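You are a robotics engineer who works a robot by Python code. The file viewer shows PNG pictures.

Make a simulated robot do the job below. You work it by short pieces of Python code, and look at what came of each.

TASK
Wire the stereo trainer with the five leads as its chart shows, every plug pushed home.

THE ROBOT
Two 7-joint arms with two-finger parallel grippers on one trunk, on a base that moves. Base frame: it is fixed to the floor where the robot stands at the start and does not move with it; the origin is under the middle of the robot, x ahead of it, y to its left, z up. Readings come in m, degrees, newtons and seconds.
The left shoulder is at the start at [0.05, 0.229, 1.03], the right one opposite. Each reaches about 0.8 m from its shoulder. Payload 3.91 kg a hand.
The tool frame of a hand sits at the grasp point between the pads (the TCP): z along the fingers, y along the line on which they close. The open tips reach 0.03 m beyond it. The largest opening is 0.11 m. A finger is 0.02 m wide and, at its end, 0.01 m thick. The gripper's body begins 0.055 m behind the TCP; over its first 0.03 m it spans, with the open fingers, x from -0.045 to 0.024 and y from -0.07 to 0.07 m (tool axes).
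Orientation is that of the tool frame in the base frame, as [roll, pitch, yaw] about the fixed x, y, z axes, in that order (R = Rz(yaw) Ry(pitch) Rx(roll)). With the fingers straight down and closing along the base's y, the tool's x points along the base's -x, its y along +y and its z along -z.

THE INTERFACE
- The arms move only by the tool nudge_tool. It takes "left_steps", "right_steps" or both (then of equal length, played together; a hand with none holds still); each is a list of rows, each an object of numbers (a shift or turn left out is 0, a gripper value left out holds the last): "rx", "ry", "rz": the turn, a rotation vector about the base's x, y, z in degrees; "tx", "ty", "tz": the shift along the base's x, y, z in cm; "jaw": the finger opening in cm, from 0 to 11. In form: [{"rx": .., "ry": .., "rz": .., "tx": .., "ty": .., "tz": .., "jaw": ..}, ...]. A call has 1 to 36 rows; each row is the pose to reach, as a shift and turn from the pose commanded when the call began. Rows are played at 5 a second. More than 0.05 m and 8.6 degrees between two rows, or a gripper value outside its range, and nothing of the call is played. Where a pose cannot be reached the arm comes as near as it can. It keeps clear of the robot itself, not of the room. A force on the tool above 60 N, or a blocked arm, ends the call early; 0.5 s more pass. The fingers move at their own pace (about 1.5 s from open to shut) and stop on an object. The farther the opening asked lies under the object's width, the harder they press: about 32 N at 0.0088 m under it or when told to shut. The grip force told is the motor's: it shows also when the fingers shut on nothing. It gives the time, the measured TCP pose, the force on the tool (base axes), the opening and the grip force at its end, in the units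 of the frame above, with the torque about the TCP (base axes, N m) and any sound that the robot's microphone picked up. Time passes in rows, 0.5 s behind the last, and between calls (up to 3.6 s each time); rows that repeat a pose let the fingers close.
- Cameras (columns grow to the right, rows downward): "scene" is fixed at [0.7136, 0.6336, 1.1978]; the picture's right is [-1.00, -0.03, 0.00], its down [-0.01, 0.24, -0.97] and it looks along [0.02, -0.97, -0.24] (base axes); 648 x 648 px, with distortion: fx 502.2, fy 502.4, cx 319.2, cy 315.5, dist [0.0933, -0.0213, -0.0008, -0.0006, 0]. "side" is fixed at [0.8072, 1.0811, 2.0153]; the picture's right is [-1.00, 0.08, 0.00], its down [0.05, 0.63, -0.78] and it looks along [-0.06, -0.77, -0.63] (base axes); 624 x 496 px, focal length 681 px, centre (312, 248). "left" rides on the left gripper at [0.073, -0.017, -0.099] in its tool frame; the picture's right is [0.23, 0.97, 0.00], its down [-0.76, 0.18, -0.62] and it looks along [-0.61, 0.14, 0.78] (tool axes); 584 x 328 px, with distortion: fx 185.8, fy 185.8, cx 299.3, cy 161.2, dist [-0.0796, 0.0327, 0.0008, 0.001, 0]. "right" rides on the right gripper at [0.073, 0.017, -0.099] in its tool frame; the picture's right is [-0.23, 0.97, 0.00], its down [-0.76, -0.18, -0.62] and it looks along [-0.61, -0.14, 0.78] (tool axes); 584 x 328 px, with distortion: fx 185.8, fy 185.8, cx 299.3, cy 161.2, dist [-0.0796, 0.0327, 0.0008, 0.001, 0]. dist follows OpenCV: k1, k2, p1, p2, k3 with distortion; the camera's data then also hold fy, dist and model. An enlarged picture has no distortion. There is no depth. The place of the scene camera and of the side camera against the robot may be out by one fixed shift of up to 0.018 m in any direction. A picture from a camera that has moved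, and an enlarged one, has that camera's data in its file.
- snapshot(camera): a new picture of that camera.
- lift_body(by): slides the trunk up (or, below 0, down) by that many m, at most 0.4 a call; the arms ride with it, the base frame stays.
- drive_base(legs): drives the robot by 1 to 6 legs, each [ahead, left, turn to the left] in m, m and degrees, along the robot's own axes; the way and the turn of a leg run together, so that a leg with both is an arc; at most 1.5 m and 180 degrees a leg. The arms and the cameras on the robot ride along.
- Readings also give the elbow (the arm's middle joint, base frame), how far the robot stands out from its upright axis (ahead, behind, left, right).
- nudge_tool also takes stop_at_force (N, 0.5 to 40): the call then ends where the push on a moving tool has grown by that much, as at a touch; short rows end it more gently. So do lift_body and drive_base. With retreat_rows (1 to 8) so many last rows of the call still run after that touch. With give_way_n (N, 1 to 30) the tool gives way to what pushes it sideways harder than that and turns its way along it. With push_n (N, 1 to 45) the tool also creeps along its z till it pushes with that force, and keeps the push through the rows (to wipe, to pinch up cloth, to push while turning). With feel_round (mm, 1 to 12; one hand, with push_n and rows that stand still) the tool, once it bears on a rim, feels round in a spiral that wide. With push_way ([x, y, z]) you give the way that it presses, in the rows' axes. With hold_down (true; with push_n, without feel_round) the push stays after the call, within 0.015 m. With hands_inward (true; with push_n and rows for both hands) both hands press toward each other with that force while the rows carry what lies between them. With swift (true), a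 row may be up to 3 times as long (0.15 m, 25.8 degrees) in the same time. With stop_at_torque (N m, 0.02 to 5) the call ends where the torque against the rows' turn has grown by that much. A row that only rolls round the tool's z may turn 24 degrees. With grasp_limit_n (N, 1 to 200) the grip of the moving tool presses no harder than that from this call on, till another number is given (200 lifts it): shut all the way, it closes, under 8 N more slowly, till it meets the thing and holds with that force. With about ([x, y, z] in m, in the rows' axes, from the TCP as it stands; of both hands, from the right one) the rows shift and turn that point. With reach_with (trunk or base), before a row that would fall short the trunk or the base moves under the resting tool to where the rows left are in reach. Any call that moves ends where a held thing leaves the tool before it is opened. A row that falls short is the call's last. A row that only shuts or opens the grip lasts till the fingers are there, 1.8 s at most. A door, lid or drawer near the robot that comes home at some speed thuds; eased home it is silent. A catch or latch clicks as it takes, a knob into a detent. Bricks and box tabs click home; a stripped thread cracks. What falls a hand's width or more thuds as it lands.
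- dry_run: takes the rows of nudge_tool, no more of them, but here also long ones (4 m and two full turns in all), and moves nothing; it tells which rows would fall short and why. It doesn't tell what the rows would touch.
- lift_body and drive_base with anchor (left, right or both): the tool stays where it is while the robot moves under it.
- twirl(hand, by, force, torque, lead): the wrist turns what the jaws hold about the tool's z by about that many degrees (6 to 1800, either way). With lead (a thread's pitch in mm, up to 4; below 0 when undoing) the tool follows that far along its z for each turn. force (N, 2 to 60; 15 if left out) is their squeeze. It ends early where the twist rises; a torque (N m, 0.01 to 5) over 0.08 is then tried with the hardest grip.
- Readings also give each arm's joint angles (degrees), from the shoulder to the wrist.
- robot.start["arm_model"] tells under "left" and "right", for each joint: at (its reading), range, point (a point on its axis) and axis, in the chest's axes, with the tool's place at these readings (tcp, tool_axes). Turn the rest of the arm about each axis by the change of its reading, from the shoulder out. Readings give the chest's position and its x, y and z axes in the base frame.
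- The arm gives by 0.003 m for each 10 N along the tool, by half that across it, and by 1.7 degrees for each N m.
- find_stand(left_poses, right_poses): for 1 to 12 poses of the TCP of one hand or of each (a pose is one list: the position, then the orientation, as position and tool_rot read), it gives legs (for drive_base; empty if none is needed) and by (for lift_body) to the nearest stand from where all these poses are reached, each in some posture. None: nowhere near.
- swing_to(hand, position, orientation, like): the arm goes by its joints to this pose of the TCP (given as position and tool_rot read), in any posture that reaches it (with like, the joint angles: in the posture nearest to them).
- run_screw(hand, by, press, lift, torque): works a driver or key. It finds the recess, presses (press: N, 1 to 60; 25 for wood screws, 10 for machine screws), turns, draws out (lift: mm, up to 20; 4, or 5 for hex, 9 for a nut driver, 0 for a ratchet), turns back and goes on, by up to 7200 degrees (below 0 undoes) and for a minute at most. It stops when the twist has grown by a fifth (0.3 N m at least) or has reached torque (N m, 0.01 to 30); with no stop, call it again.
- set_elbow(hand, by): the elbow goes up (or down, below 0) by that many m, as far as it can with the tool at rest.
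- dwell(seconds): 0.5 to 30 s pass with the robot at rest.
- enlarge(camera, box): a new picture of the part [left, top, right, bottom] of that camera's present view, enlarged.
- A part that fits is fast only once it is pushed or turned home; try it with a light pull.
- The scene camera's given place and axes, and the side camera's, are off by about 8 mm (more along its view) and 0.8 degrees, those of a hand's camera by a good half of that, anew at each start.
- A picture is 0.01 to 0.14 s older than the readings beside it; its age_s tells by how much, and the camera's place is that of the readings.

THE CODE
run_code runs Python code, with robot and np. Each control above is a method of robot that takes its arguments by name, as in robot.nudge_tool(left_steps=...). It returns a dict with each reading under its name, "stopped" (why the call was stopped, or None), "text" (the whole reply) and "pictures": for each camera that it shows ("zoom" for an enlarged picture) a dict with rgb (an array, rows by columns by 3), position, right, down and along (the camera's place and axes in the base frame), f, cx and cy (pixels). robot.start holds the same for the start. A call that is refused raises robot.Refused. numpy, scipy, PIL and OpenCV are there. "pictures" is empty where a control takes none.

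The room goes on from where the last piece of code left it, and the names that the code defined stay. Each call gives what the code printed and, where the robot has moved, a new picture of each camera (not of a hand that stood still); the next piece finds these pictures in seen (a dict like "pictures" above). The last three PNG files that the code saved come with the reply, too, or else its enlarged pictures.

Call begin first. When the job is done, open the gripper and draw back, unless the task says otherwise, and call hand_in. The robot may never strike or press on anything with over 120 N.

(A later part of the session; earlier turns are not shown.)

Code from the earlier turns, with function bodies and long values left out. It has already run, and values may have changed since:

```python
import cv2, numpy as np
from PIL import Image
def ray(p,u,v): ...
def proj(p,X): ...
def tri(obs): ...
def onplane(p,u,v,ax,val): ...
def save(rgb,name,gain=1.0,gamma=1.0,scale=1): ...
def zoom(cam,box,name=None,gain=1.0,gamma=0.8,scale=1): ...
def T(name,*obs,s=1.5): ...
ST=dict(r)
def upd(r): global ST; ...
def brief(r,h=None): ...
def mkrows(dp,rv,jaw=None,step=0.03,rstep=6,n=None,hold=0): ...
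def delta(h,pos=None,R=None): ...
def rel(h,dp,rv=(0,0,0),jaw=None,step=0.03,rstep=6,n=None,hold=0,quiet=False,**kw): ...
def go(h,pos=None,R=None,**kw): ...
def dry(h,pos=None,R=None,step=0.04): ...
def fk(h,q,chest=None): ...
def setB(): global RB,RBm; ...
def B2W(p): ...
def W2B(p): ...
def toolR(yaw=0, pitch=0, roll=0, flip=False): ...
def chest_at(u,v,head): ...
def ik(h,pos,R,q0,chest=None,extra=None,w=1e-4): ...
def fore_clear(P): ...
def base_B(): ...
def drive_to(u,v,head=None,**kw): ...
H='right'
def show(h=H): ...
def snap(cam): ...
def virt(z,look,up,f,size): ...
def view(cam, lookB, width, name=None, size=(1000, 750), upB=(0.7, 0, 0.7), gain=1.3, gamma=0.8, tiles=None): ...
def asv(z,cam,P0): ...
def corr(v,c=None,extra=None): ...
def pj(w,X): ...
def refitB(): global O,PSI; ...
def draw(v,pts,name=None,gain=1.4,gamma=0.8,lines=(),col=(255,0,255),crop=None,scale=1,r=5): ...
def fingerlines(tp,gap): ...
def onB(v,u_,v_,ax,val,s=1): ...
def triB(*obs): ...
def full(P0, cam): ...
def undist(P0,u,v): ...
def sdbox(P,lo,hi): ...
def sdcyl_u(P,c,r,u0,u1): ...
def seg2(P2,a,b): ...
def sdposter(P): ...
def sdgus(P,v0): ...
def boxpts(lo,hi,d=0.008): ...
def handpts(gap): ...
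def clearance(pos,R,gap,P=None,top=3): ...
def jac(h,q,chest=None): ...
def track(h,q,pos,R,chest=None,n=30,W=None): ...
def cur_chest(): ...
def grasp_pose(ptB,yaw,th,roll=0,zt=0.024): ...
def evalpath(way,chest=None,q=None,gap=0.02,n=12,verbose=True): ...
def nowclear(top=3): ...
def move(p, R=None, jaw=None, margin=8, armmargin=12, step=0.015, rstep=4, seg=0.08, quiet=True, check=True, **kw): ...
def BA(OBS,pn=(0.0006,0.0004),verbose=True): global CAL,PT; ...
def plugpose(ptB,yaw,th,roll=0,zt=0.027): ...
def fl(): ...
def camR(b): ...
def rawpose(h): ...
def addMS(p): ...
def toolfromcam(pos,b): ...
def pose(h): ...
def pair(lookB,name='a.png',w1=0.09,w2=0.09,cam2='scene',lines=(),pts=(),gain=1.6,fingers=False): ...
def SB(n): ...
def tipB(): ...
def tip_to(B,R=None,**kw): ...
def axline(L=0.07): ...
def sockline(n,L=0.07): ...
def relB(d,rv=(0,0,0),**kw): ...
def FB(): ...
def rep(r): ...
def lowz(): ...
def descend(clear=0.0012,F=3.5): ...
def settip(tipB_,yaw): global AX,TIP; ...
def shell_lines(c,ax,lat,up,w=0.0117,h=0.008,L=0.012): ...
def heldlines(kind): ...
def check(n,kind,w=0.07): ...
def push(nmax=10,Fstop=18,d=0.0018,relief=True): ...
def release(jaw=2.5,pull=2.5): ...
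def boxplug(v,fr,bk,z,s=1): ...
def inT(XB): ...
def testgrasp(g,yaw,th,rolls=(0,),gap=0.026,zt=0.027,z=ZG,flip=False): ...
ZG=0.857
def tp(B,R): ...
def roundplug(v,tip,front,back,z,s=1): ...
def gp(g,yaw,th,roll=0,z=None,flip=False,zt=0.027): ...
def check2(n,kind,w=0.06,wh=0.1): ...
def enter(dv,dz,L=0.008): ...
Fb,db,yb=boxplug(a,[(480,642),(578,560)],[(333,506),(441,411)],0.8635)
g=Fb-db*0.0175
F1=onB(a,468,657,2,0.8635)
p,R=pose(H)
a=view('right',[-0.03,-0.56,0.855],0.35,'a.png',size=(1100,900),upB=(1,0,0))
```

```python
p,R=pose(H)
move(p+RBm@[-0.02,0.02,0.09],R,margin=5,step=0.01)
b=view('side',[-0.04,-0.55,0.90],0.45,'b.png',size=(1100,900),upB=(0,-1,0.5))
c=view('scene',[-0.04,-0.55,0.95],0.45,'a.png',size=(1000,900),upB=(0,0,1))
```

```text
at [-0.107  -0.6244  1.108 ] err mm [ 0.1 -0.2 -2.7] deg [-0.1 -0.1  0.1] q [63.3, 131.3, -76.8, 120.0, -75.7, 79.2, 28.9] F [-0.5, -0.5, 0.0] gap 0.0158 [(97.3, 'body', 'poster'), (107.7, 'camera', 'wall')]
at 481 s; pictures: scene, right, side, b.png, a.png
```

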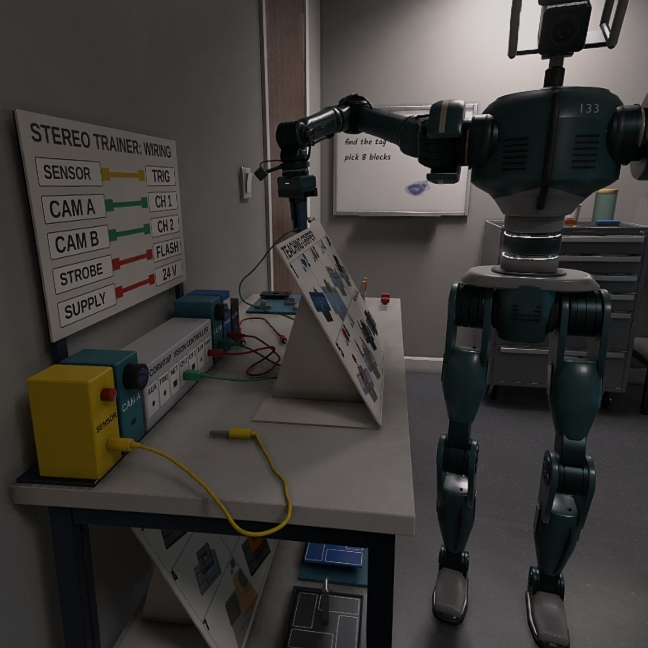

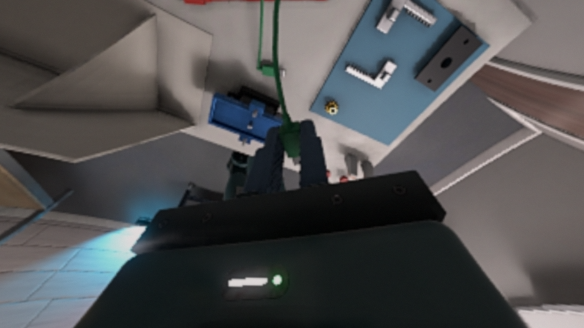

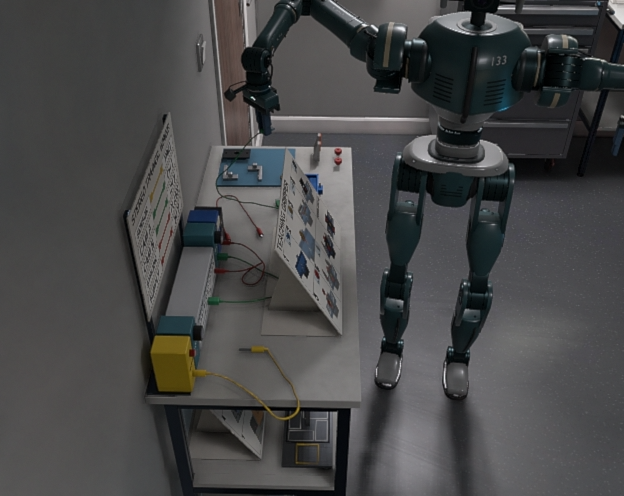

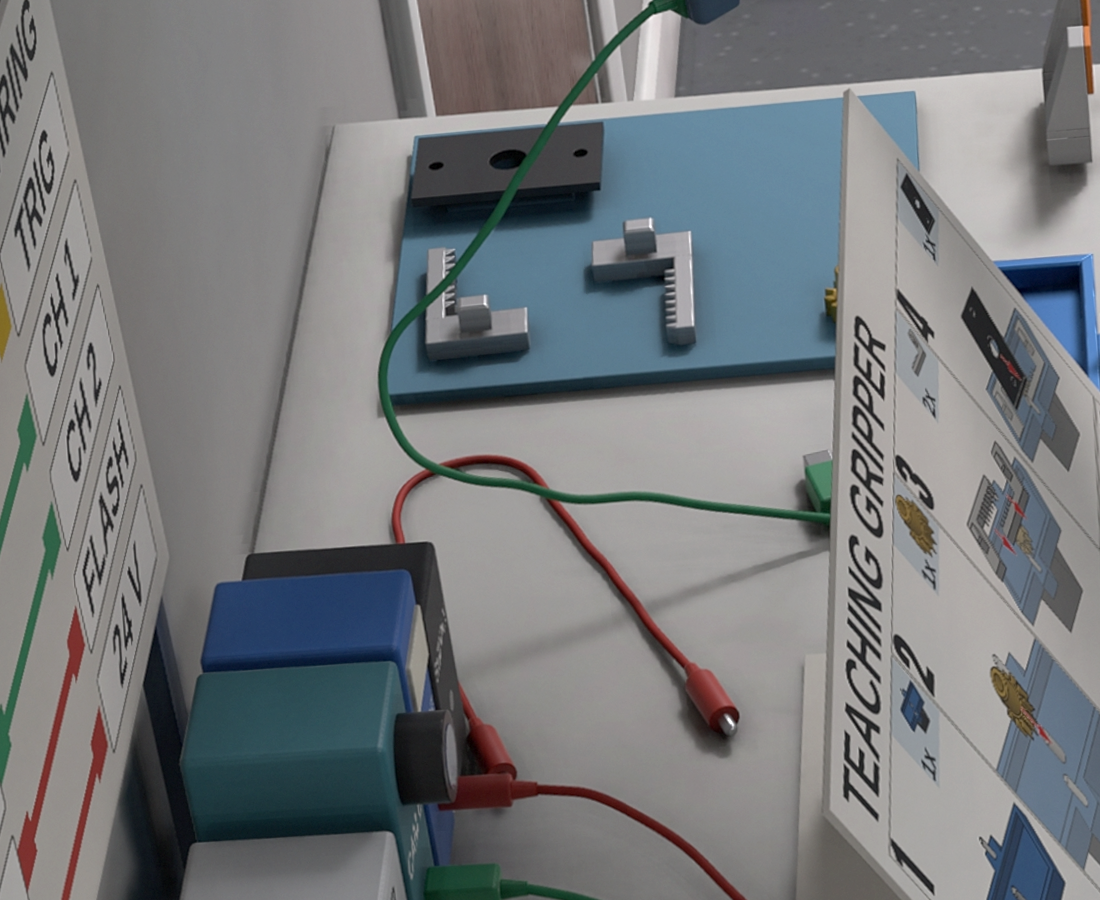

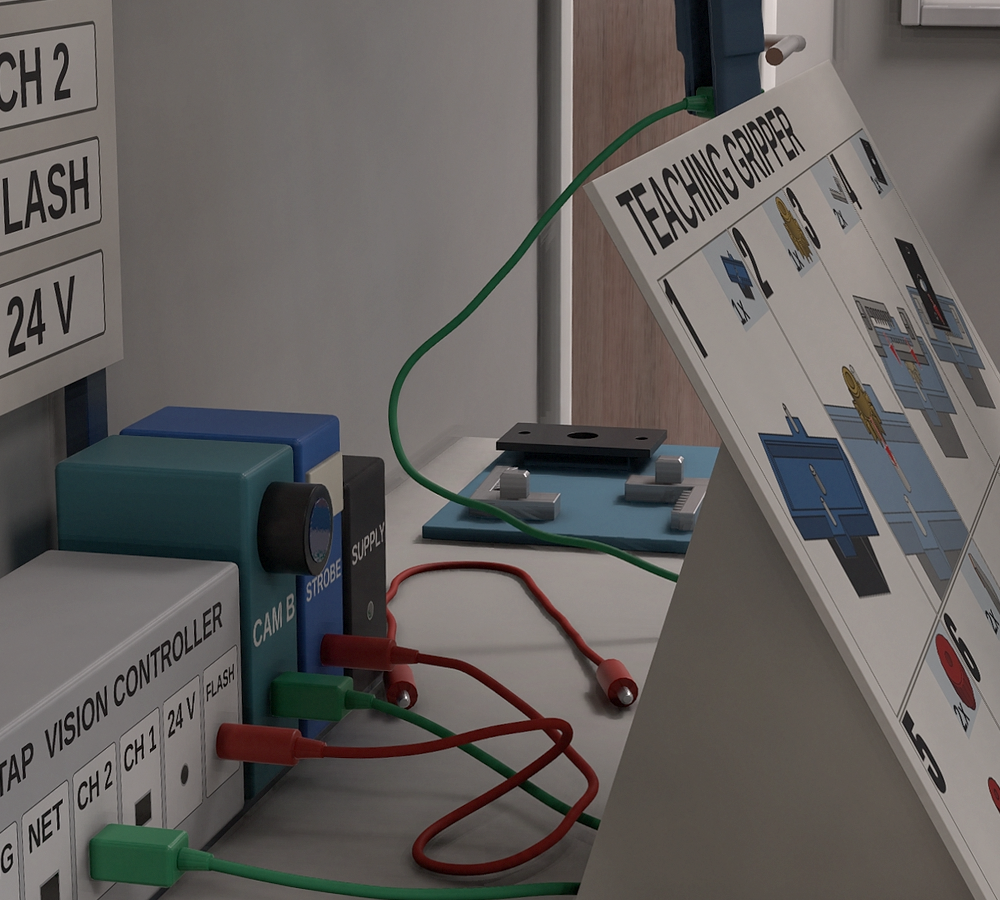

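```python
TH=5
way=[('t1',tp([-0.065,-0.61,1.09],toolR(-90,5)))]
q=evalpath(way)
ch=chest_at(-0.664,-0.49,80.4)
s=SB('CH1')
way2=[('t1',tp([-0.065,-0.61,1.09],toolR(-90,5))),('t2',tp([-0.04,-0.45,1.07],toolR(-45,5))),('t3',tp([-0.025,-0.30,1.02],toolR(-10,5))),('t4',tp([-0.012,-0.177,0.95],toolR(0,5))),('pre',tp(s+[-0.006,0,0],toolR(0,5))),('in',tp(s+[0.01,0,0],toolR(0,5)))]
evalpath(way2,ch,q)
tip_to([-0.065,-0.61,1.09],toolR(-90,5),step=0.01,rstep=4)
b=view('side',[-0.04,-0.55,0.90],0.45,'b.png',size=(1100,900),upB=(0,-1,0.5))
a=view('right',[-0.12,-0.56,0.855],0.25,'a.png',size=(1000,800),upB=(1,0,0))
```

```text
t1       err 0.000 [ 63. 120. -72. 110. -81.  86. -18.] elb [-0.17 -0.84  1.35] [(87.8, 'body', 'poster')] [(130.1, 'forearm', 'wall')]
   t1       err 0.002 [ 94. 147. -85. 112. -94. 101. -46.] elb [-0.29 -0.76  1.26] [(66.8, 'body', 'poster')] [(130.0, 'forearm', 'wall')]
   t2       err 0.000 [ 95. 127. -91. 115. -96.  96. -66.] elb [-0.2  -0.69  1.26] [(54.7, 'body', 'poster')] [(131.8, 'forearm', 'wall')]
   t3       err 0.000 [  94.  104. -102.  104.  -98.   83.  -88.] elb [-0.14 -0.58  1.27] [(16.7, 'camera', 'poster')] []
   t4       err 0.000 [  88.   79. -109.   81.  -92.   68.  -96.] elb [-0.12 -0.45  1.27] [(8.6, 'camera', 'poster')] [(75.8, 'forearm', 'poster')]
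   pre      err 0.000 [  80.   74. -112.   73.  -89.   58.  -98.] elb [-0.12 -0.43  1.25] [(20.0, 'body', 'ctrl')] [(54.2, 'forearm', 'poster')]
   in       err 0.000 [  79.   73. -112.   69.  -87.   58. -102.] elb [-0.13 -0.42  1.25] [(18.4, 'body', 'ctrl')] [(55.4, 'forearm', 'poster')]
at [-0.0649 -0.5772  1.1138] err mm [ 0.1  0.9 -0.1] deg [ 0.1 -0.2 -0. ] q [62.6, 119.7, -71.3, 110.4, -81.1, 85.0, -17.3] F [0.0, -0.2, 0.2] gap 0.0158 [(89.8, 'body', 'poster'), (112.2, 'fingers', 'poster')]
at 485 s; pictures: scene, right, side, b.png, a.png
```

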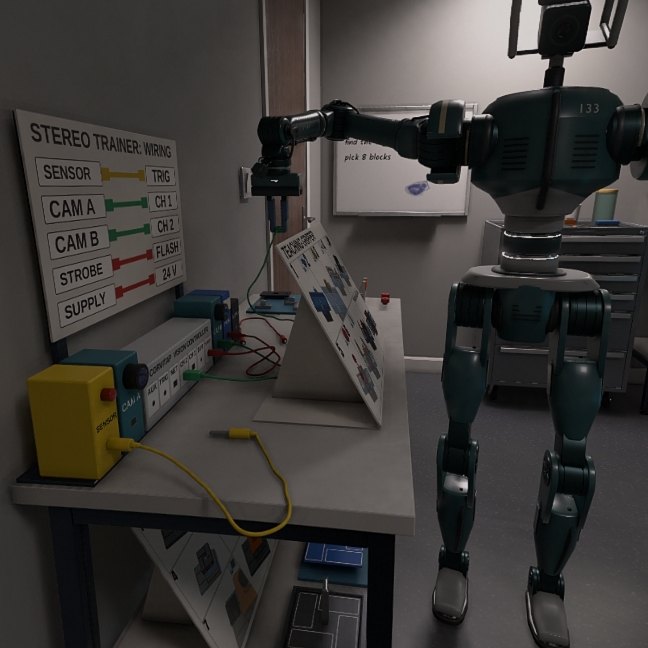

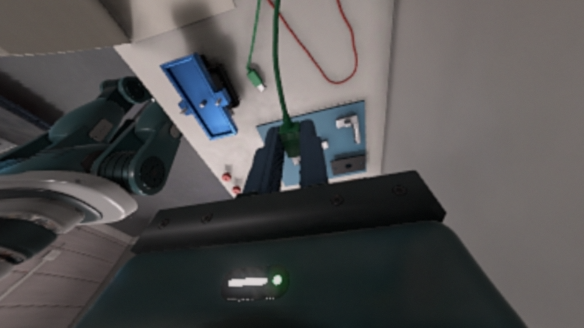

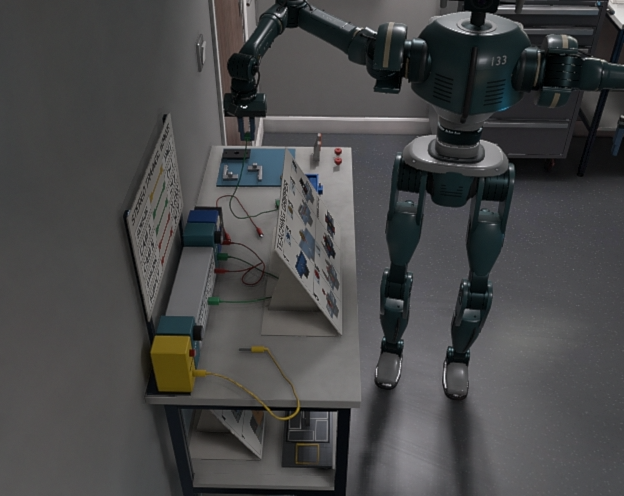

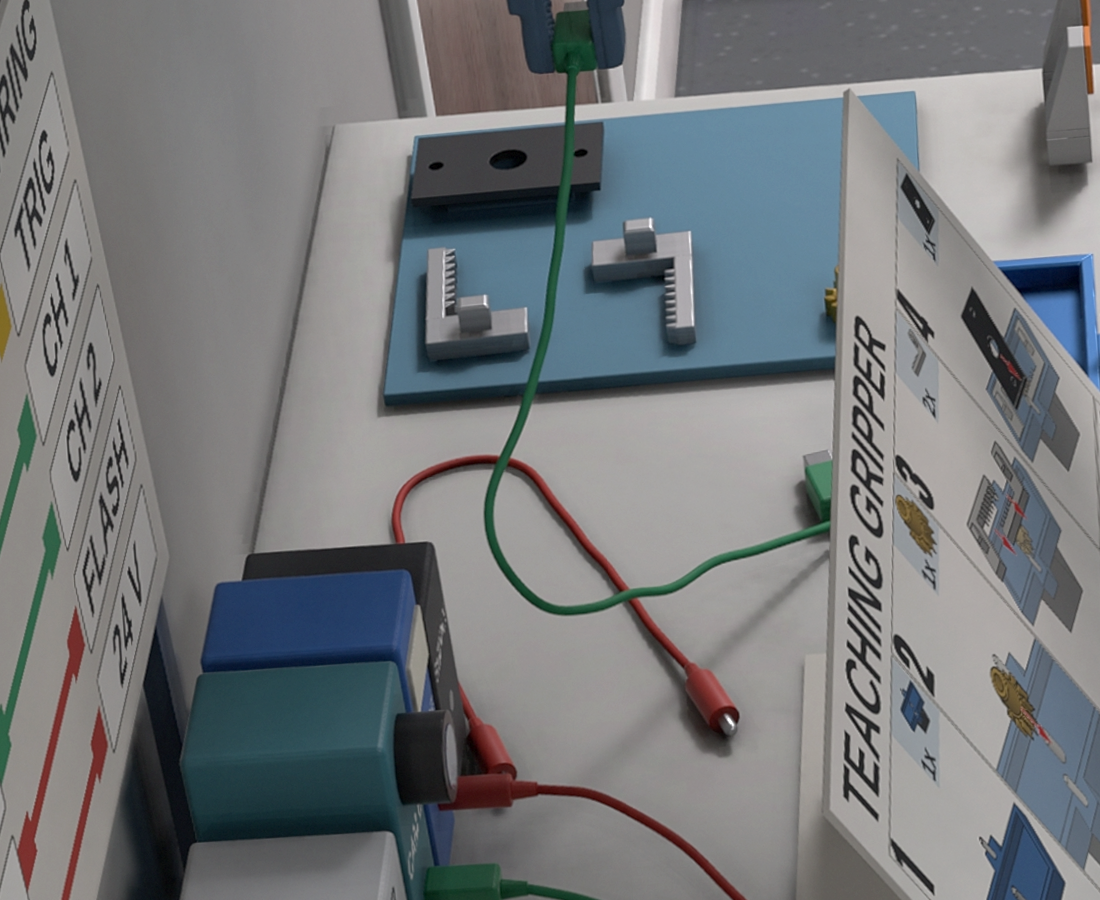

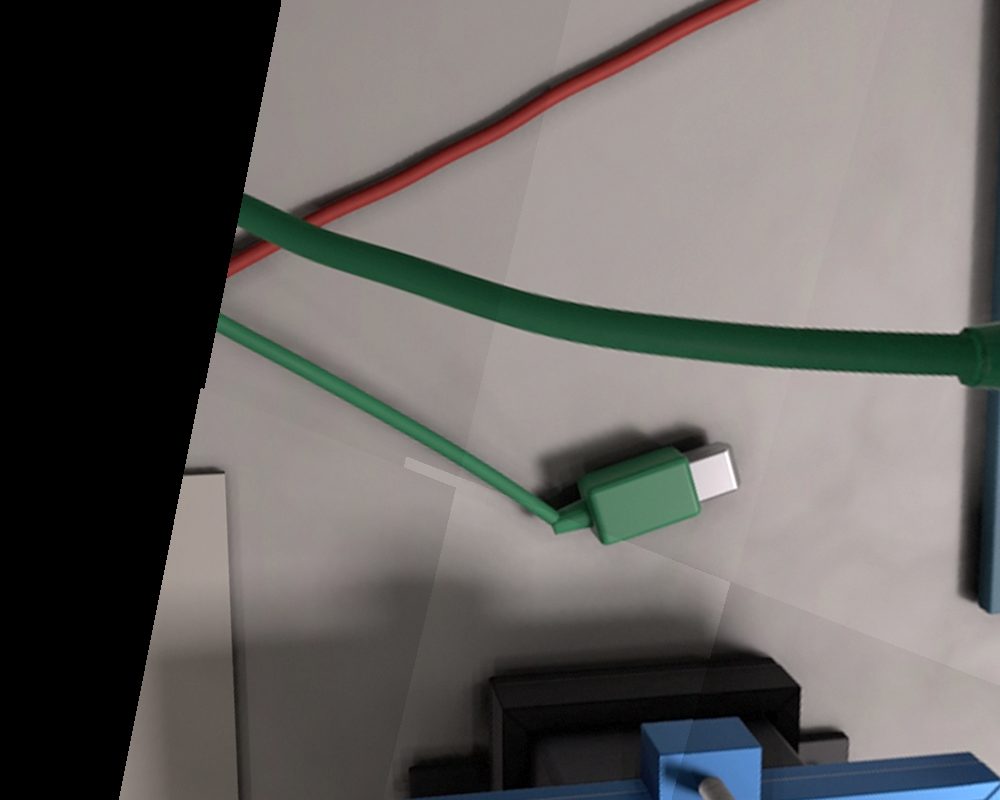

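```python
tip_to([-0.045,-0.60,1.09],toolR(-70,5),step=0.01,rstep=4)
drive_to(-0.664,-0.49)
show(); print(nowclear(3), tipB())
b=view('side',[-0.06,-0.42,0.92],0.55,'b.png',size=(1100,900),upB=(0,-1,0.5))
```

```text
at [-0.0546 -0.5695  1.1125] err mm [ 1.3  0.5 -1.4] deg [-0.   0.1 -0.2] q [64.8, 117.6, -72.6, 108.9, -83.8, 85.5, -36.7] F [0.9, 1.0, 0.4] gap 0.0158 [(99.5, 'body', 'wall'), (100.6, 'body', 'poster')]
base [-0.665 -0.489 80.437] stopped None
tcpB [-0.0553 -0.3718  1.1126] elbB [-0.168 -0.635  1.344] wristB [-0.062 -0.357  1.303] poster clear 0.198 chestB [-0.663 -0.489  1.285]
[(69.6, 'body', 'poster'), (78.2, 'body', 'chart'), (90.0, 'fingers', 'poster')] [-0.0444 -0.4018  1.0888]
at 489 s; pictures: scene, right, left, side, b.png
```

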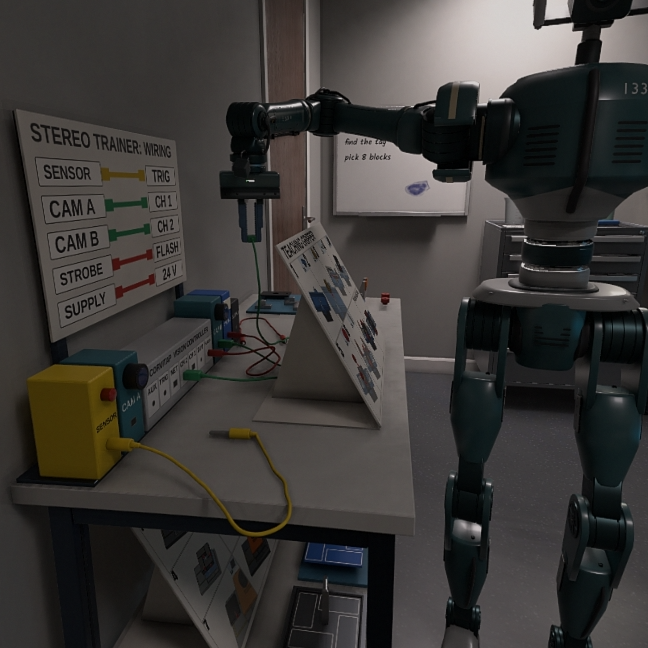

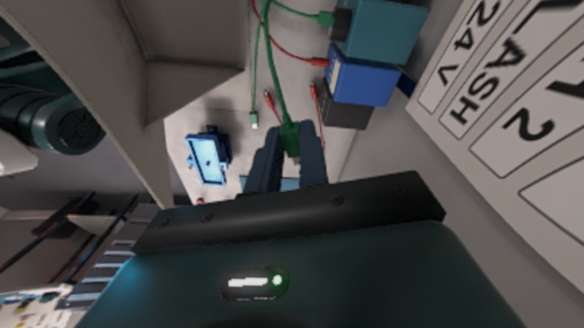

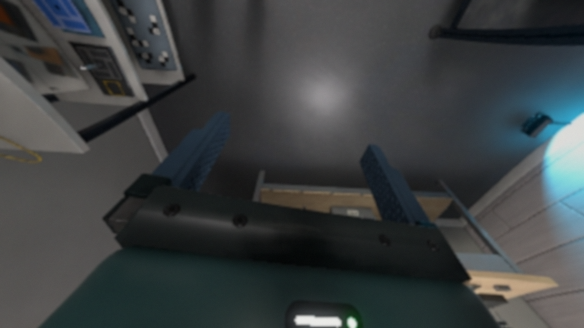

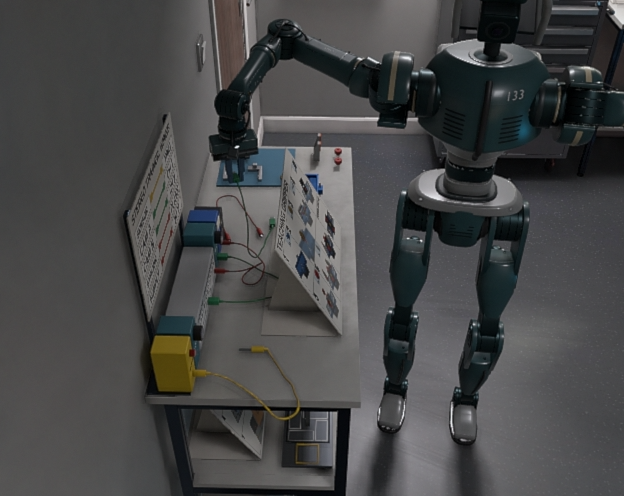

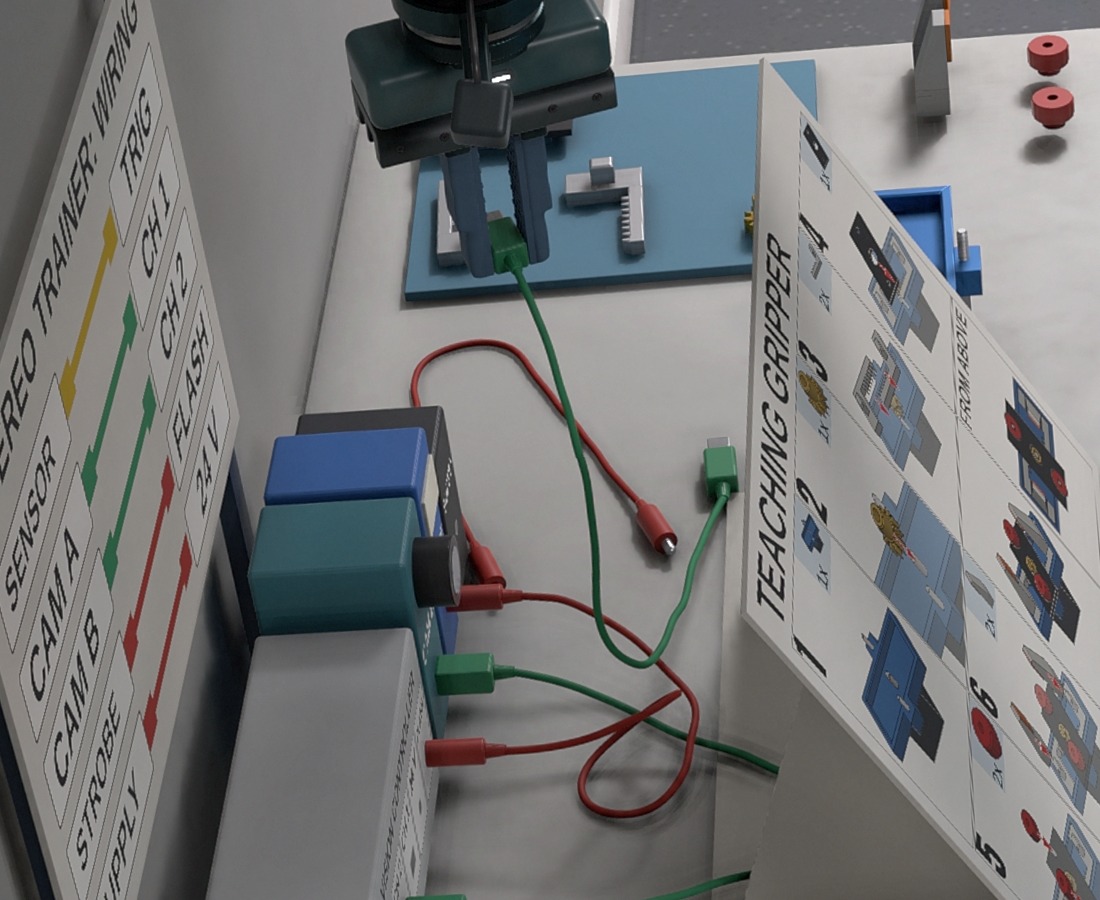

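```python
tip_to([0.03,-0.35,1.07],toolR(-10,5),step=0.01,rstep=4)
b=view('side',[-0.06,-0.38,0.92],0.55,'a.png',size=(1100,900),upB=(0,-1,0.5))
tip_to([0.02,-0.25,1.02],toolR(0,5),step=0.01,rstep=4)
b=view('side',[-0.06,-0.38,0.92],0.55,'b.png',size=(1100,900),upB=(0,-1,0.5))
```

```text
at [-0.001  -0.3442  1.0926] err mm [ 0.4  0.2 -1.2] deg [0.1 0.  0.1] q [65.1, 111.0, -75.2, 97.3, -87.3, 79.2, -101.9] F [-0.4, 1.1, -0.4] gap 0.0159 [(37.7, 'body', 'chart'), (50.3, 'wrist', 'chart')]
at [-0.0106 -0.2514  1.045 ] err mm [ 1.3 -1.4  1.2] deg [ 0.  -0.1  0.1] q [62.0, 94.6, -73.6, 89.1, -92.7, 77.1, -103.9] F [0.1, -0.1, -0.3] gap 0.0158 [(34.2, 'fingers', 'camB'), (52.6, 'camera', 'poster')]
at 497 s; pictures: scene, right, side, a.png, b.png
```

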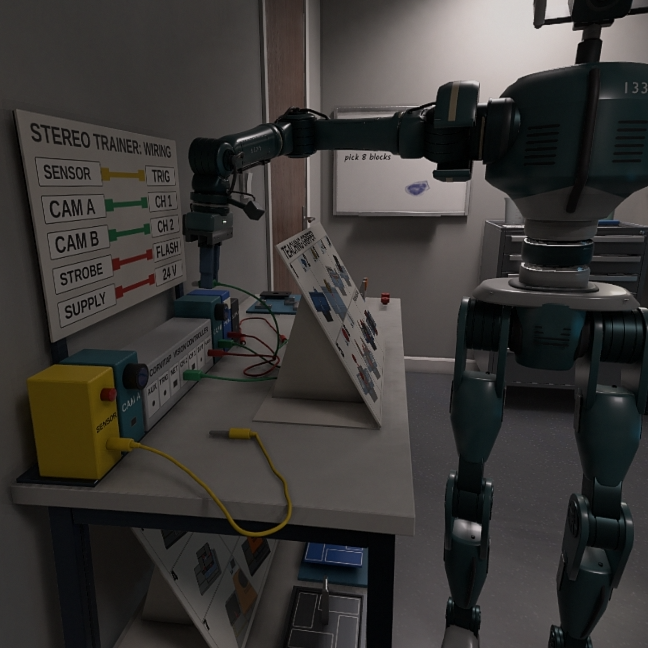

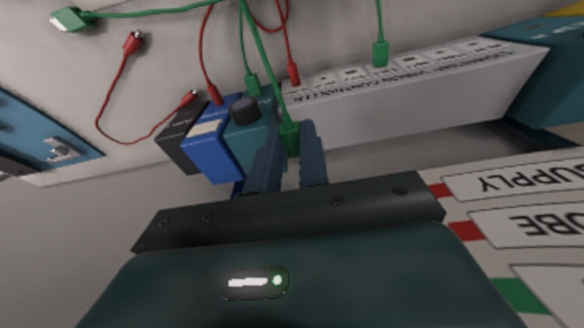

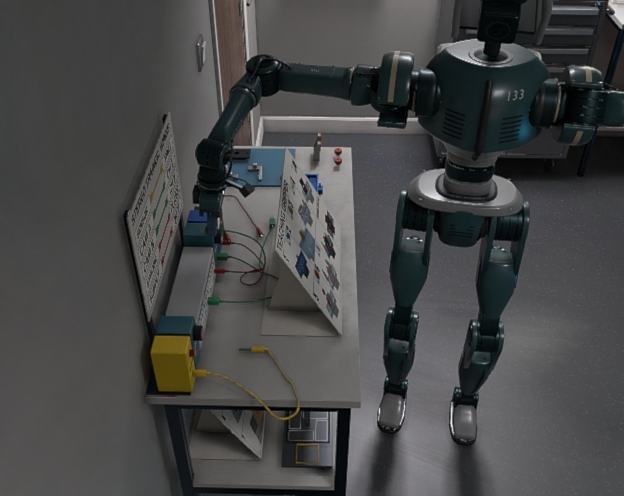

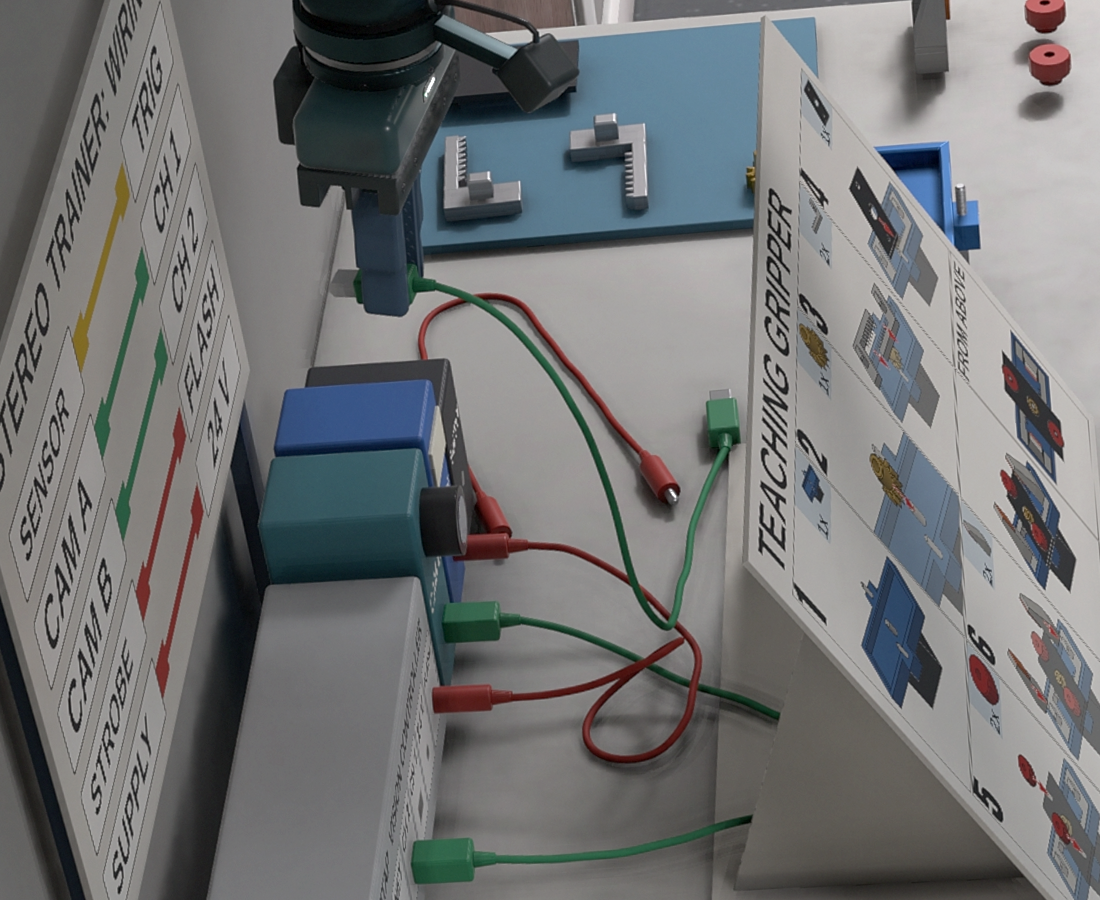

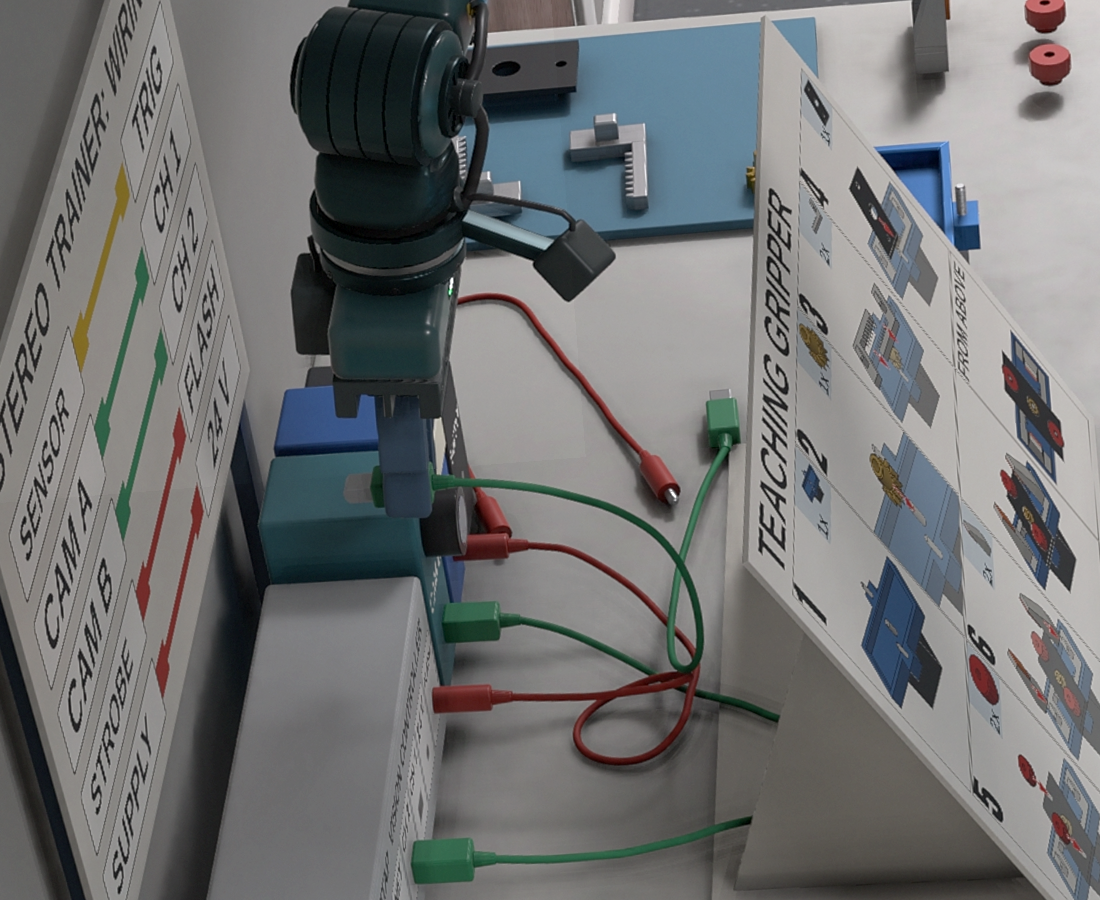

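```python
s=SB('CH1'); kw=dict(margin=6,armmargin=9,step=0.008,rstep=4,stop_at_force=3.5)
tip_to([0.005,s[1]-0.01,0.98],toolR(0,5),step=0.01)
tip_to([-0.008,s[1],0.96],toolR(0,5),**kw)
tip_to([-0.008,s[1],0.91],toolR(0,5),**kw)
tip_to(s+[-0.006,0,0],toolR(0,5),**kw)
a,b,c=check('CH1','g')
d=view('side',[-0.06,-0.35,0.90],0.55,'c.png',size=(1100,900),upB=(0,-1,0.5))
```

```text
at [-0.0284 -0.1874  1.0013] err mm [-1.5 -0.5 -2.5] deg [-0.1 -0.2  0. ] q [60.6, 81.8, -73.5, 80.9, -97.3, 76.1, -99.6] F [-0.7, 0.2, 0.6] gap 0.0158 [(25.7, 'fingers', 'ctrl'), (30.9, 'camera', 'poster')]
at [-0.038  -0.1762  0.984 ] err mm [1.9 0.8 0.2] deg [-0.  -0.1 -0. ] q [59.5, 79.2, -74.1, 80.0, -98.3, 74.4, -97.7] F [-0.6, -0.3, 0.5] gap 0.0158 [(25.5, 'fingers', 'ctrl'), (29.2, 'camera', 'poster')]
at [-0.0402 -0.1773  0.9353] err mm [-0.3 -0.3  1.5] deg [ 0.   0.4 -0. ] q [54.8, 76.0, -75.8, 76.1, -98.2, 67.9, -98.1] F [-0.7, -0.8, -0.4] gap 0.0158 [(23.7, 'camera', 'gusN'), (27.8, 'fingers', 'ctrl')]
at [-0.0403 -0.1768  0.9126] err mm [-2.5  0.2 -0.8] deg [ 0.  -0.1 -0. ] q [52.9, 74.1, -76.6, 73.5, -98.8, 65.0, -98.2] F [1.0, 0.6, -0.8] gap 0.0158 [(18.2, 'camera', 'gusN'), (19.3, 'body', 'ctrl')]
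tip-socket mm [-8.4  0.2 -0.8]
at 504 s; pictures: scene, right, side, a.png, b.png, c.png
```

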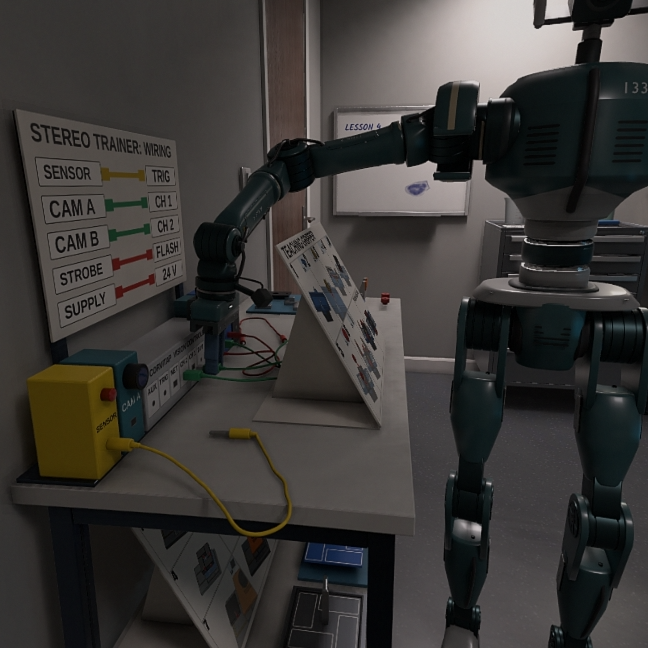

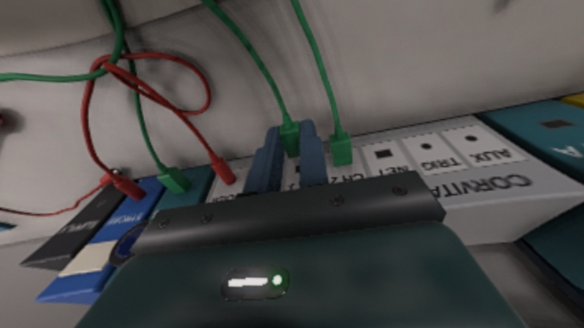

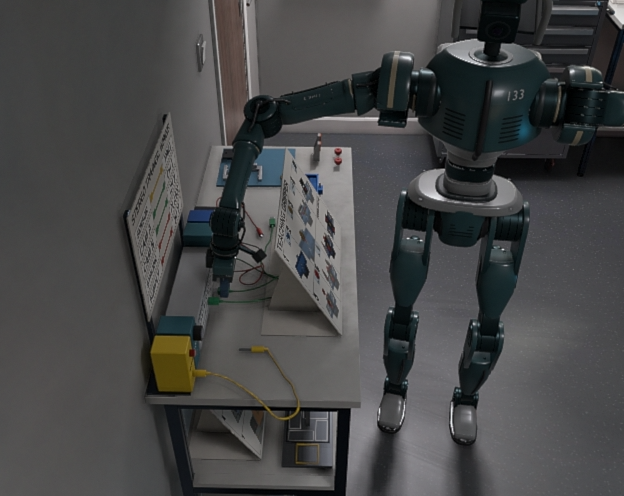

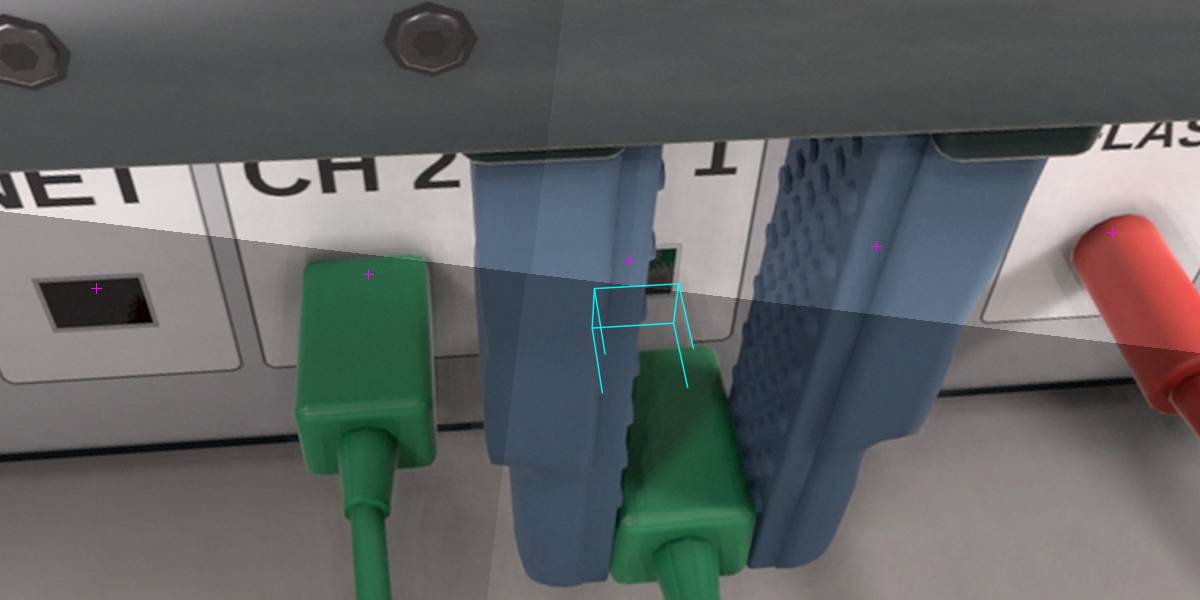

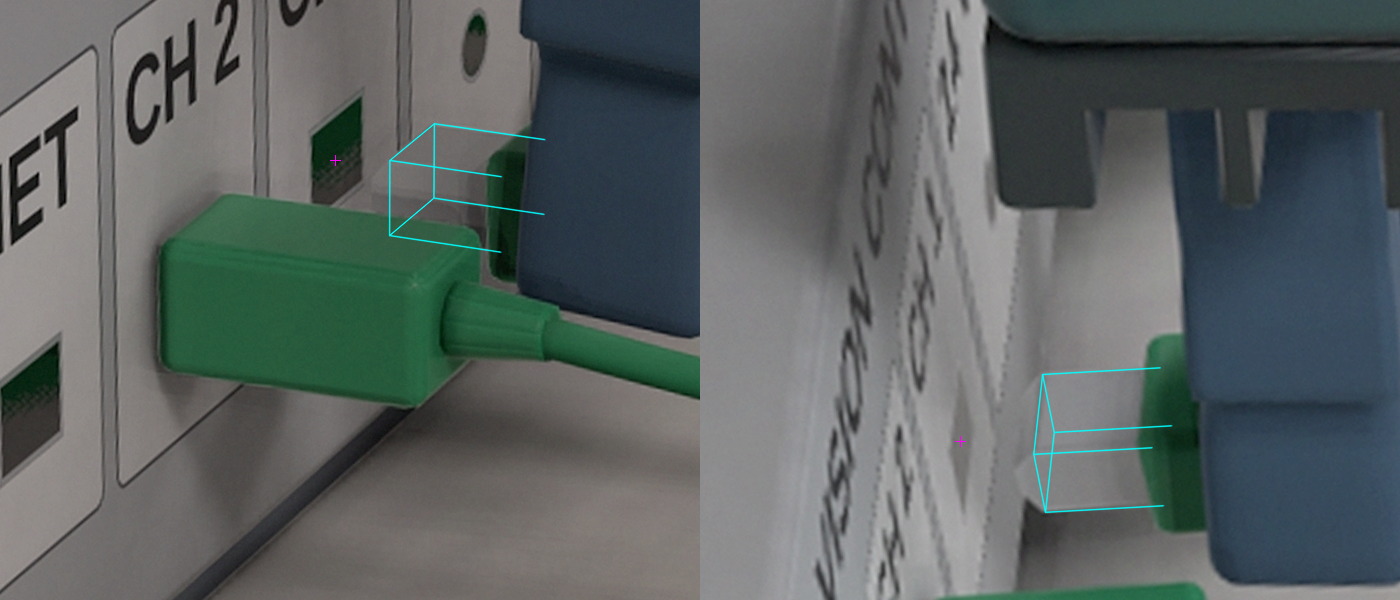

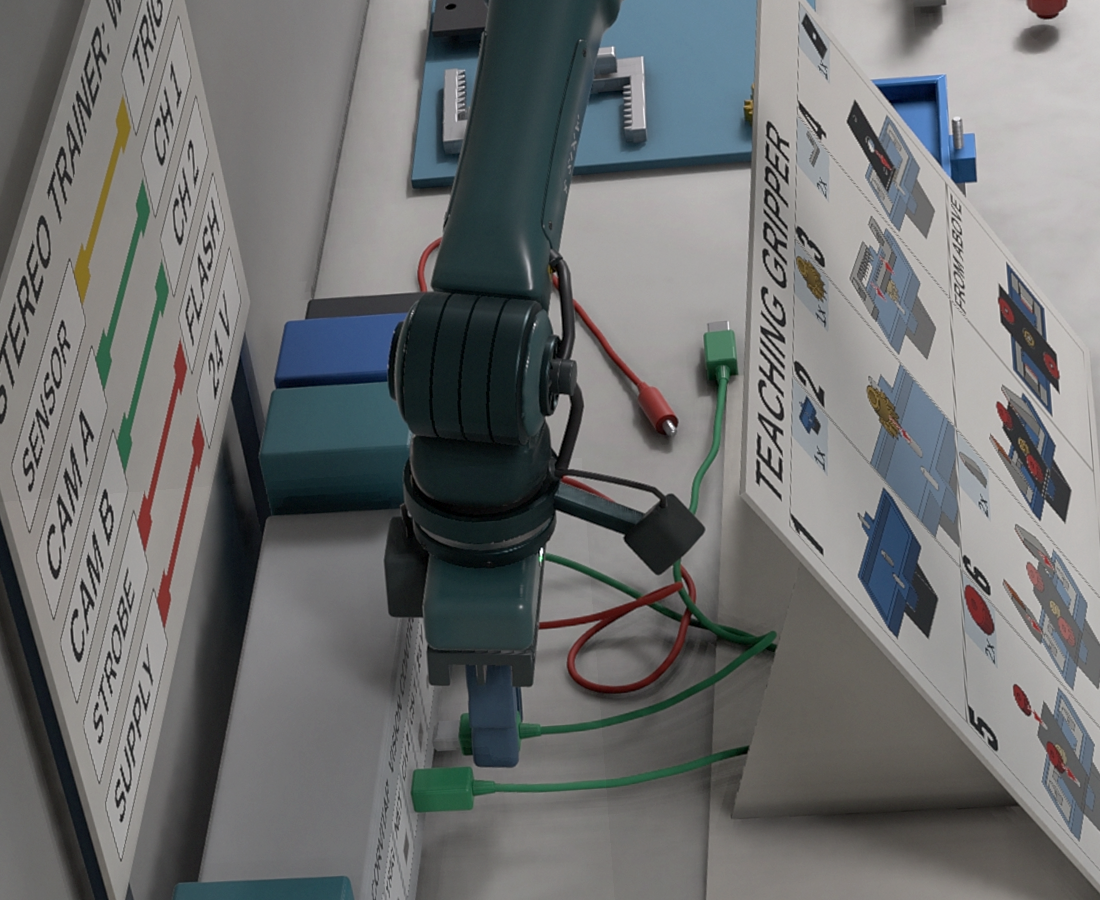

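```python
b=view('scene',s+[-0.01,0,0],0.04,size=(900,800),upB=(0,0,1))
im=b['rgb'].astype(float); lo,hi=np.percentile(im,2),np.percentile(im,98)
b2=dict(b); b2['rgb']=np.clip((im-25)/(hi-25)*230,0,255).astype(np.uint8)
Image.fromarray(np.hstack([draw(b2,[],gain=1,gamma=1),draw(b2,[PT['CH1']],lines=heldlines('g'),gain=1,gamma=1)])).save('a.png')
```

```text
at 504 s; pictures: a.png
```

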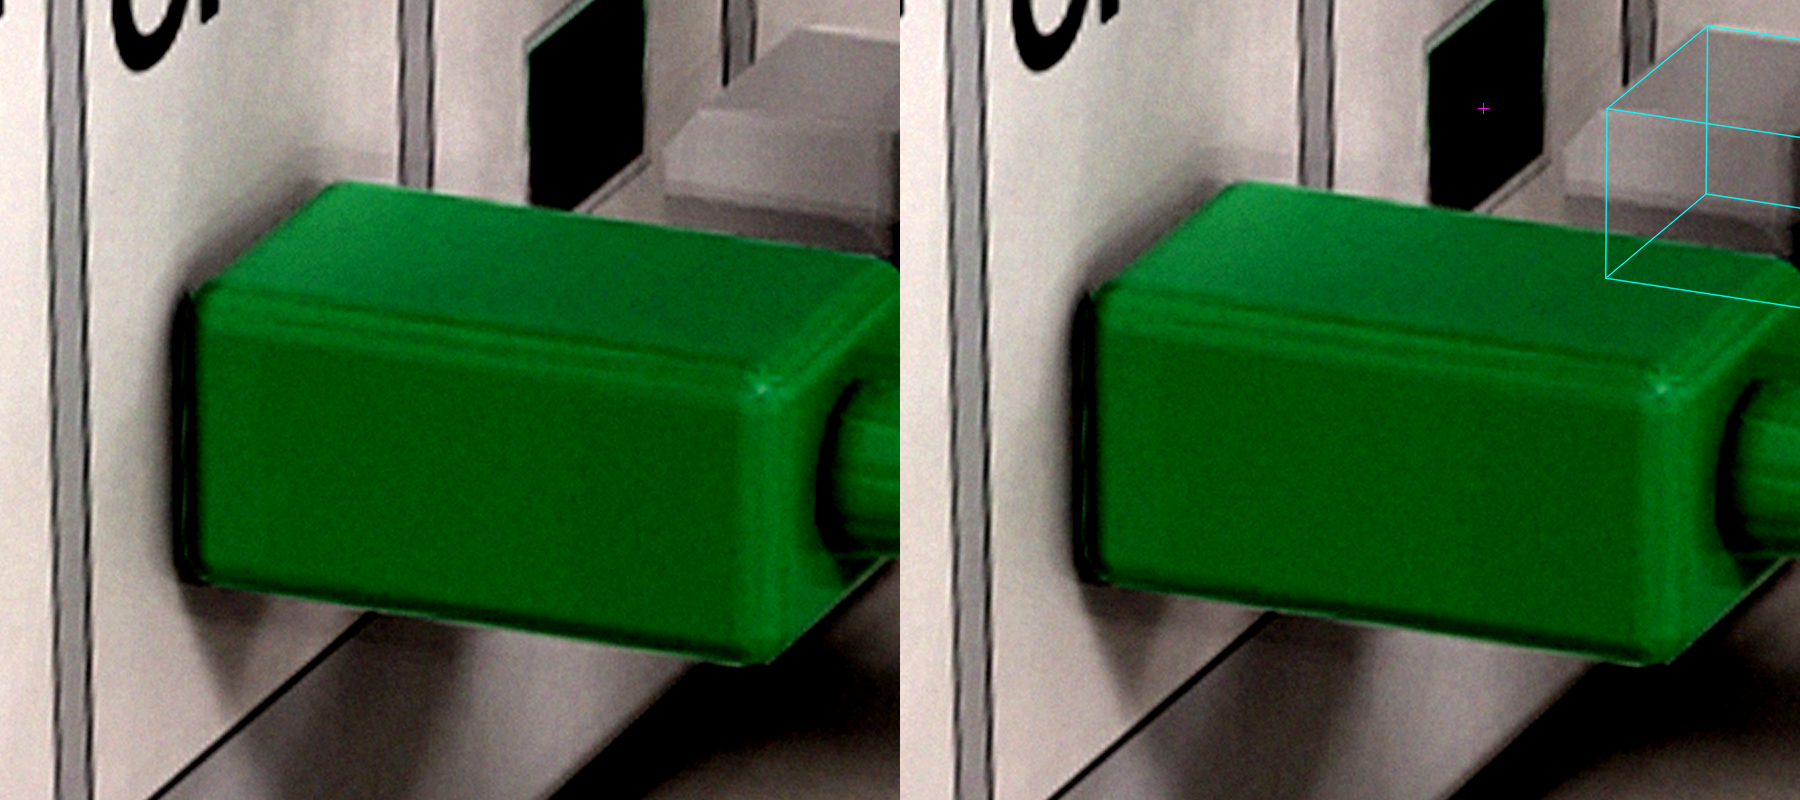

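```python
TH=5
enter(-0.0002,0.0008,L=0.012)
a,b,c=check('CH1','g')
```

```text
tip [-0.0062 -0.177   0.8914] F [ 0.2 -0.7  0.5] gap 0.0158 []
t 508.2 stopped: stopped in row 15 (right hand): the force on the tool changed by as much as was asked; the commanded pose now lies on the row's line, as far along as the tool got
  right [0.9364, -0.1714, 0.915] [-180.0, 5.2, 173.8] F [2.6, 1.3, -0.3] gap 0.0158 gf 32.3 q [53.1, 73.6, -76.1, 70.9, -98.1, 65.1, -100.7] elb [0.8108, -0.4224, 1.2253]
  # right joints allow a turn about the tool's z of: [270.0, -70.0]
  # stops so far: 1
  # stopped in row 15 (right hand): the force on the tool changed by as much as was asked; the commanded pose now lies on the row's line, as far along as the tool got
tip [ 0.0044 -0.1764  0.8909] F [ 2.4  1.6 -0.3] gap 0.0158 ["stopped in row 15 (right hand): the force on the tool changed by as much as was asked; the commanded pose now lies on the row's line, as far along as the tool got"]
tip-socket mm [4.3 0.6 1.3]
at 508 s; pictures: scene, right, side, a.png, b.png
```

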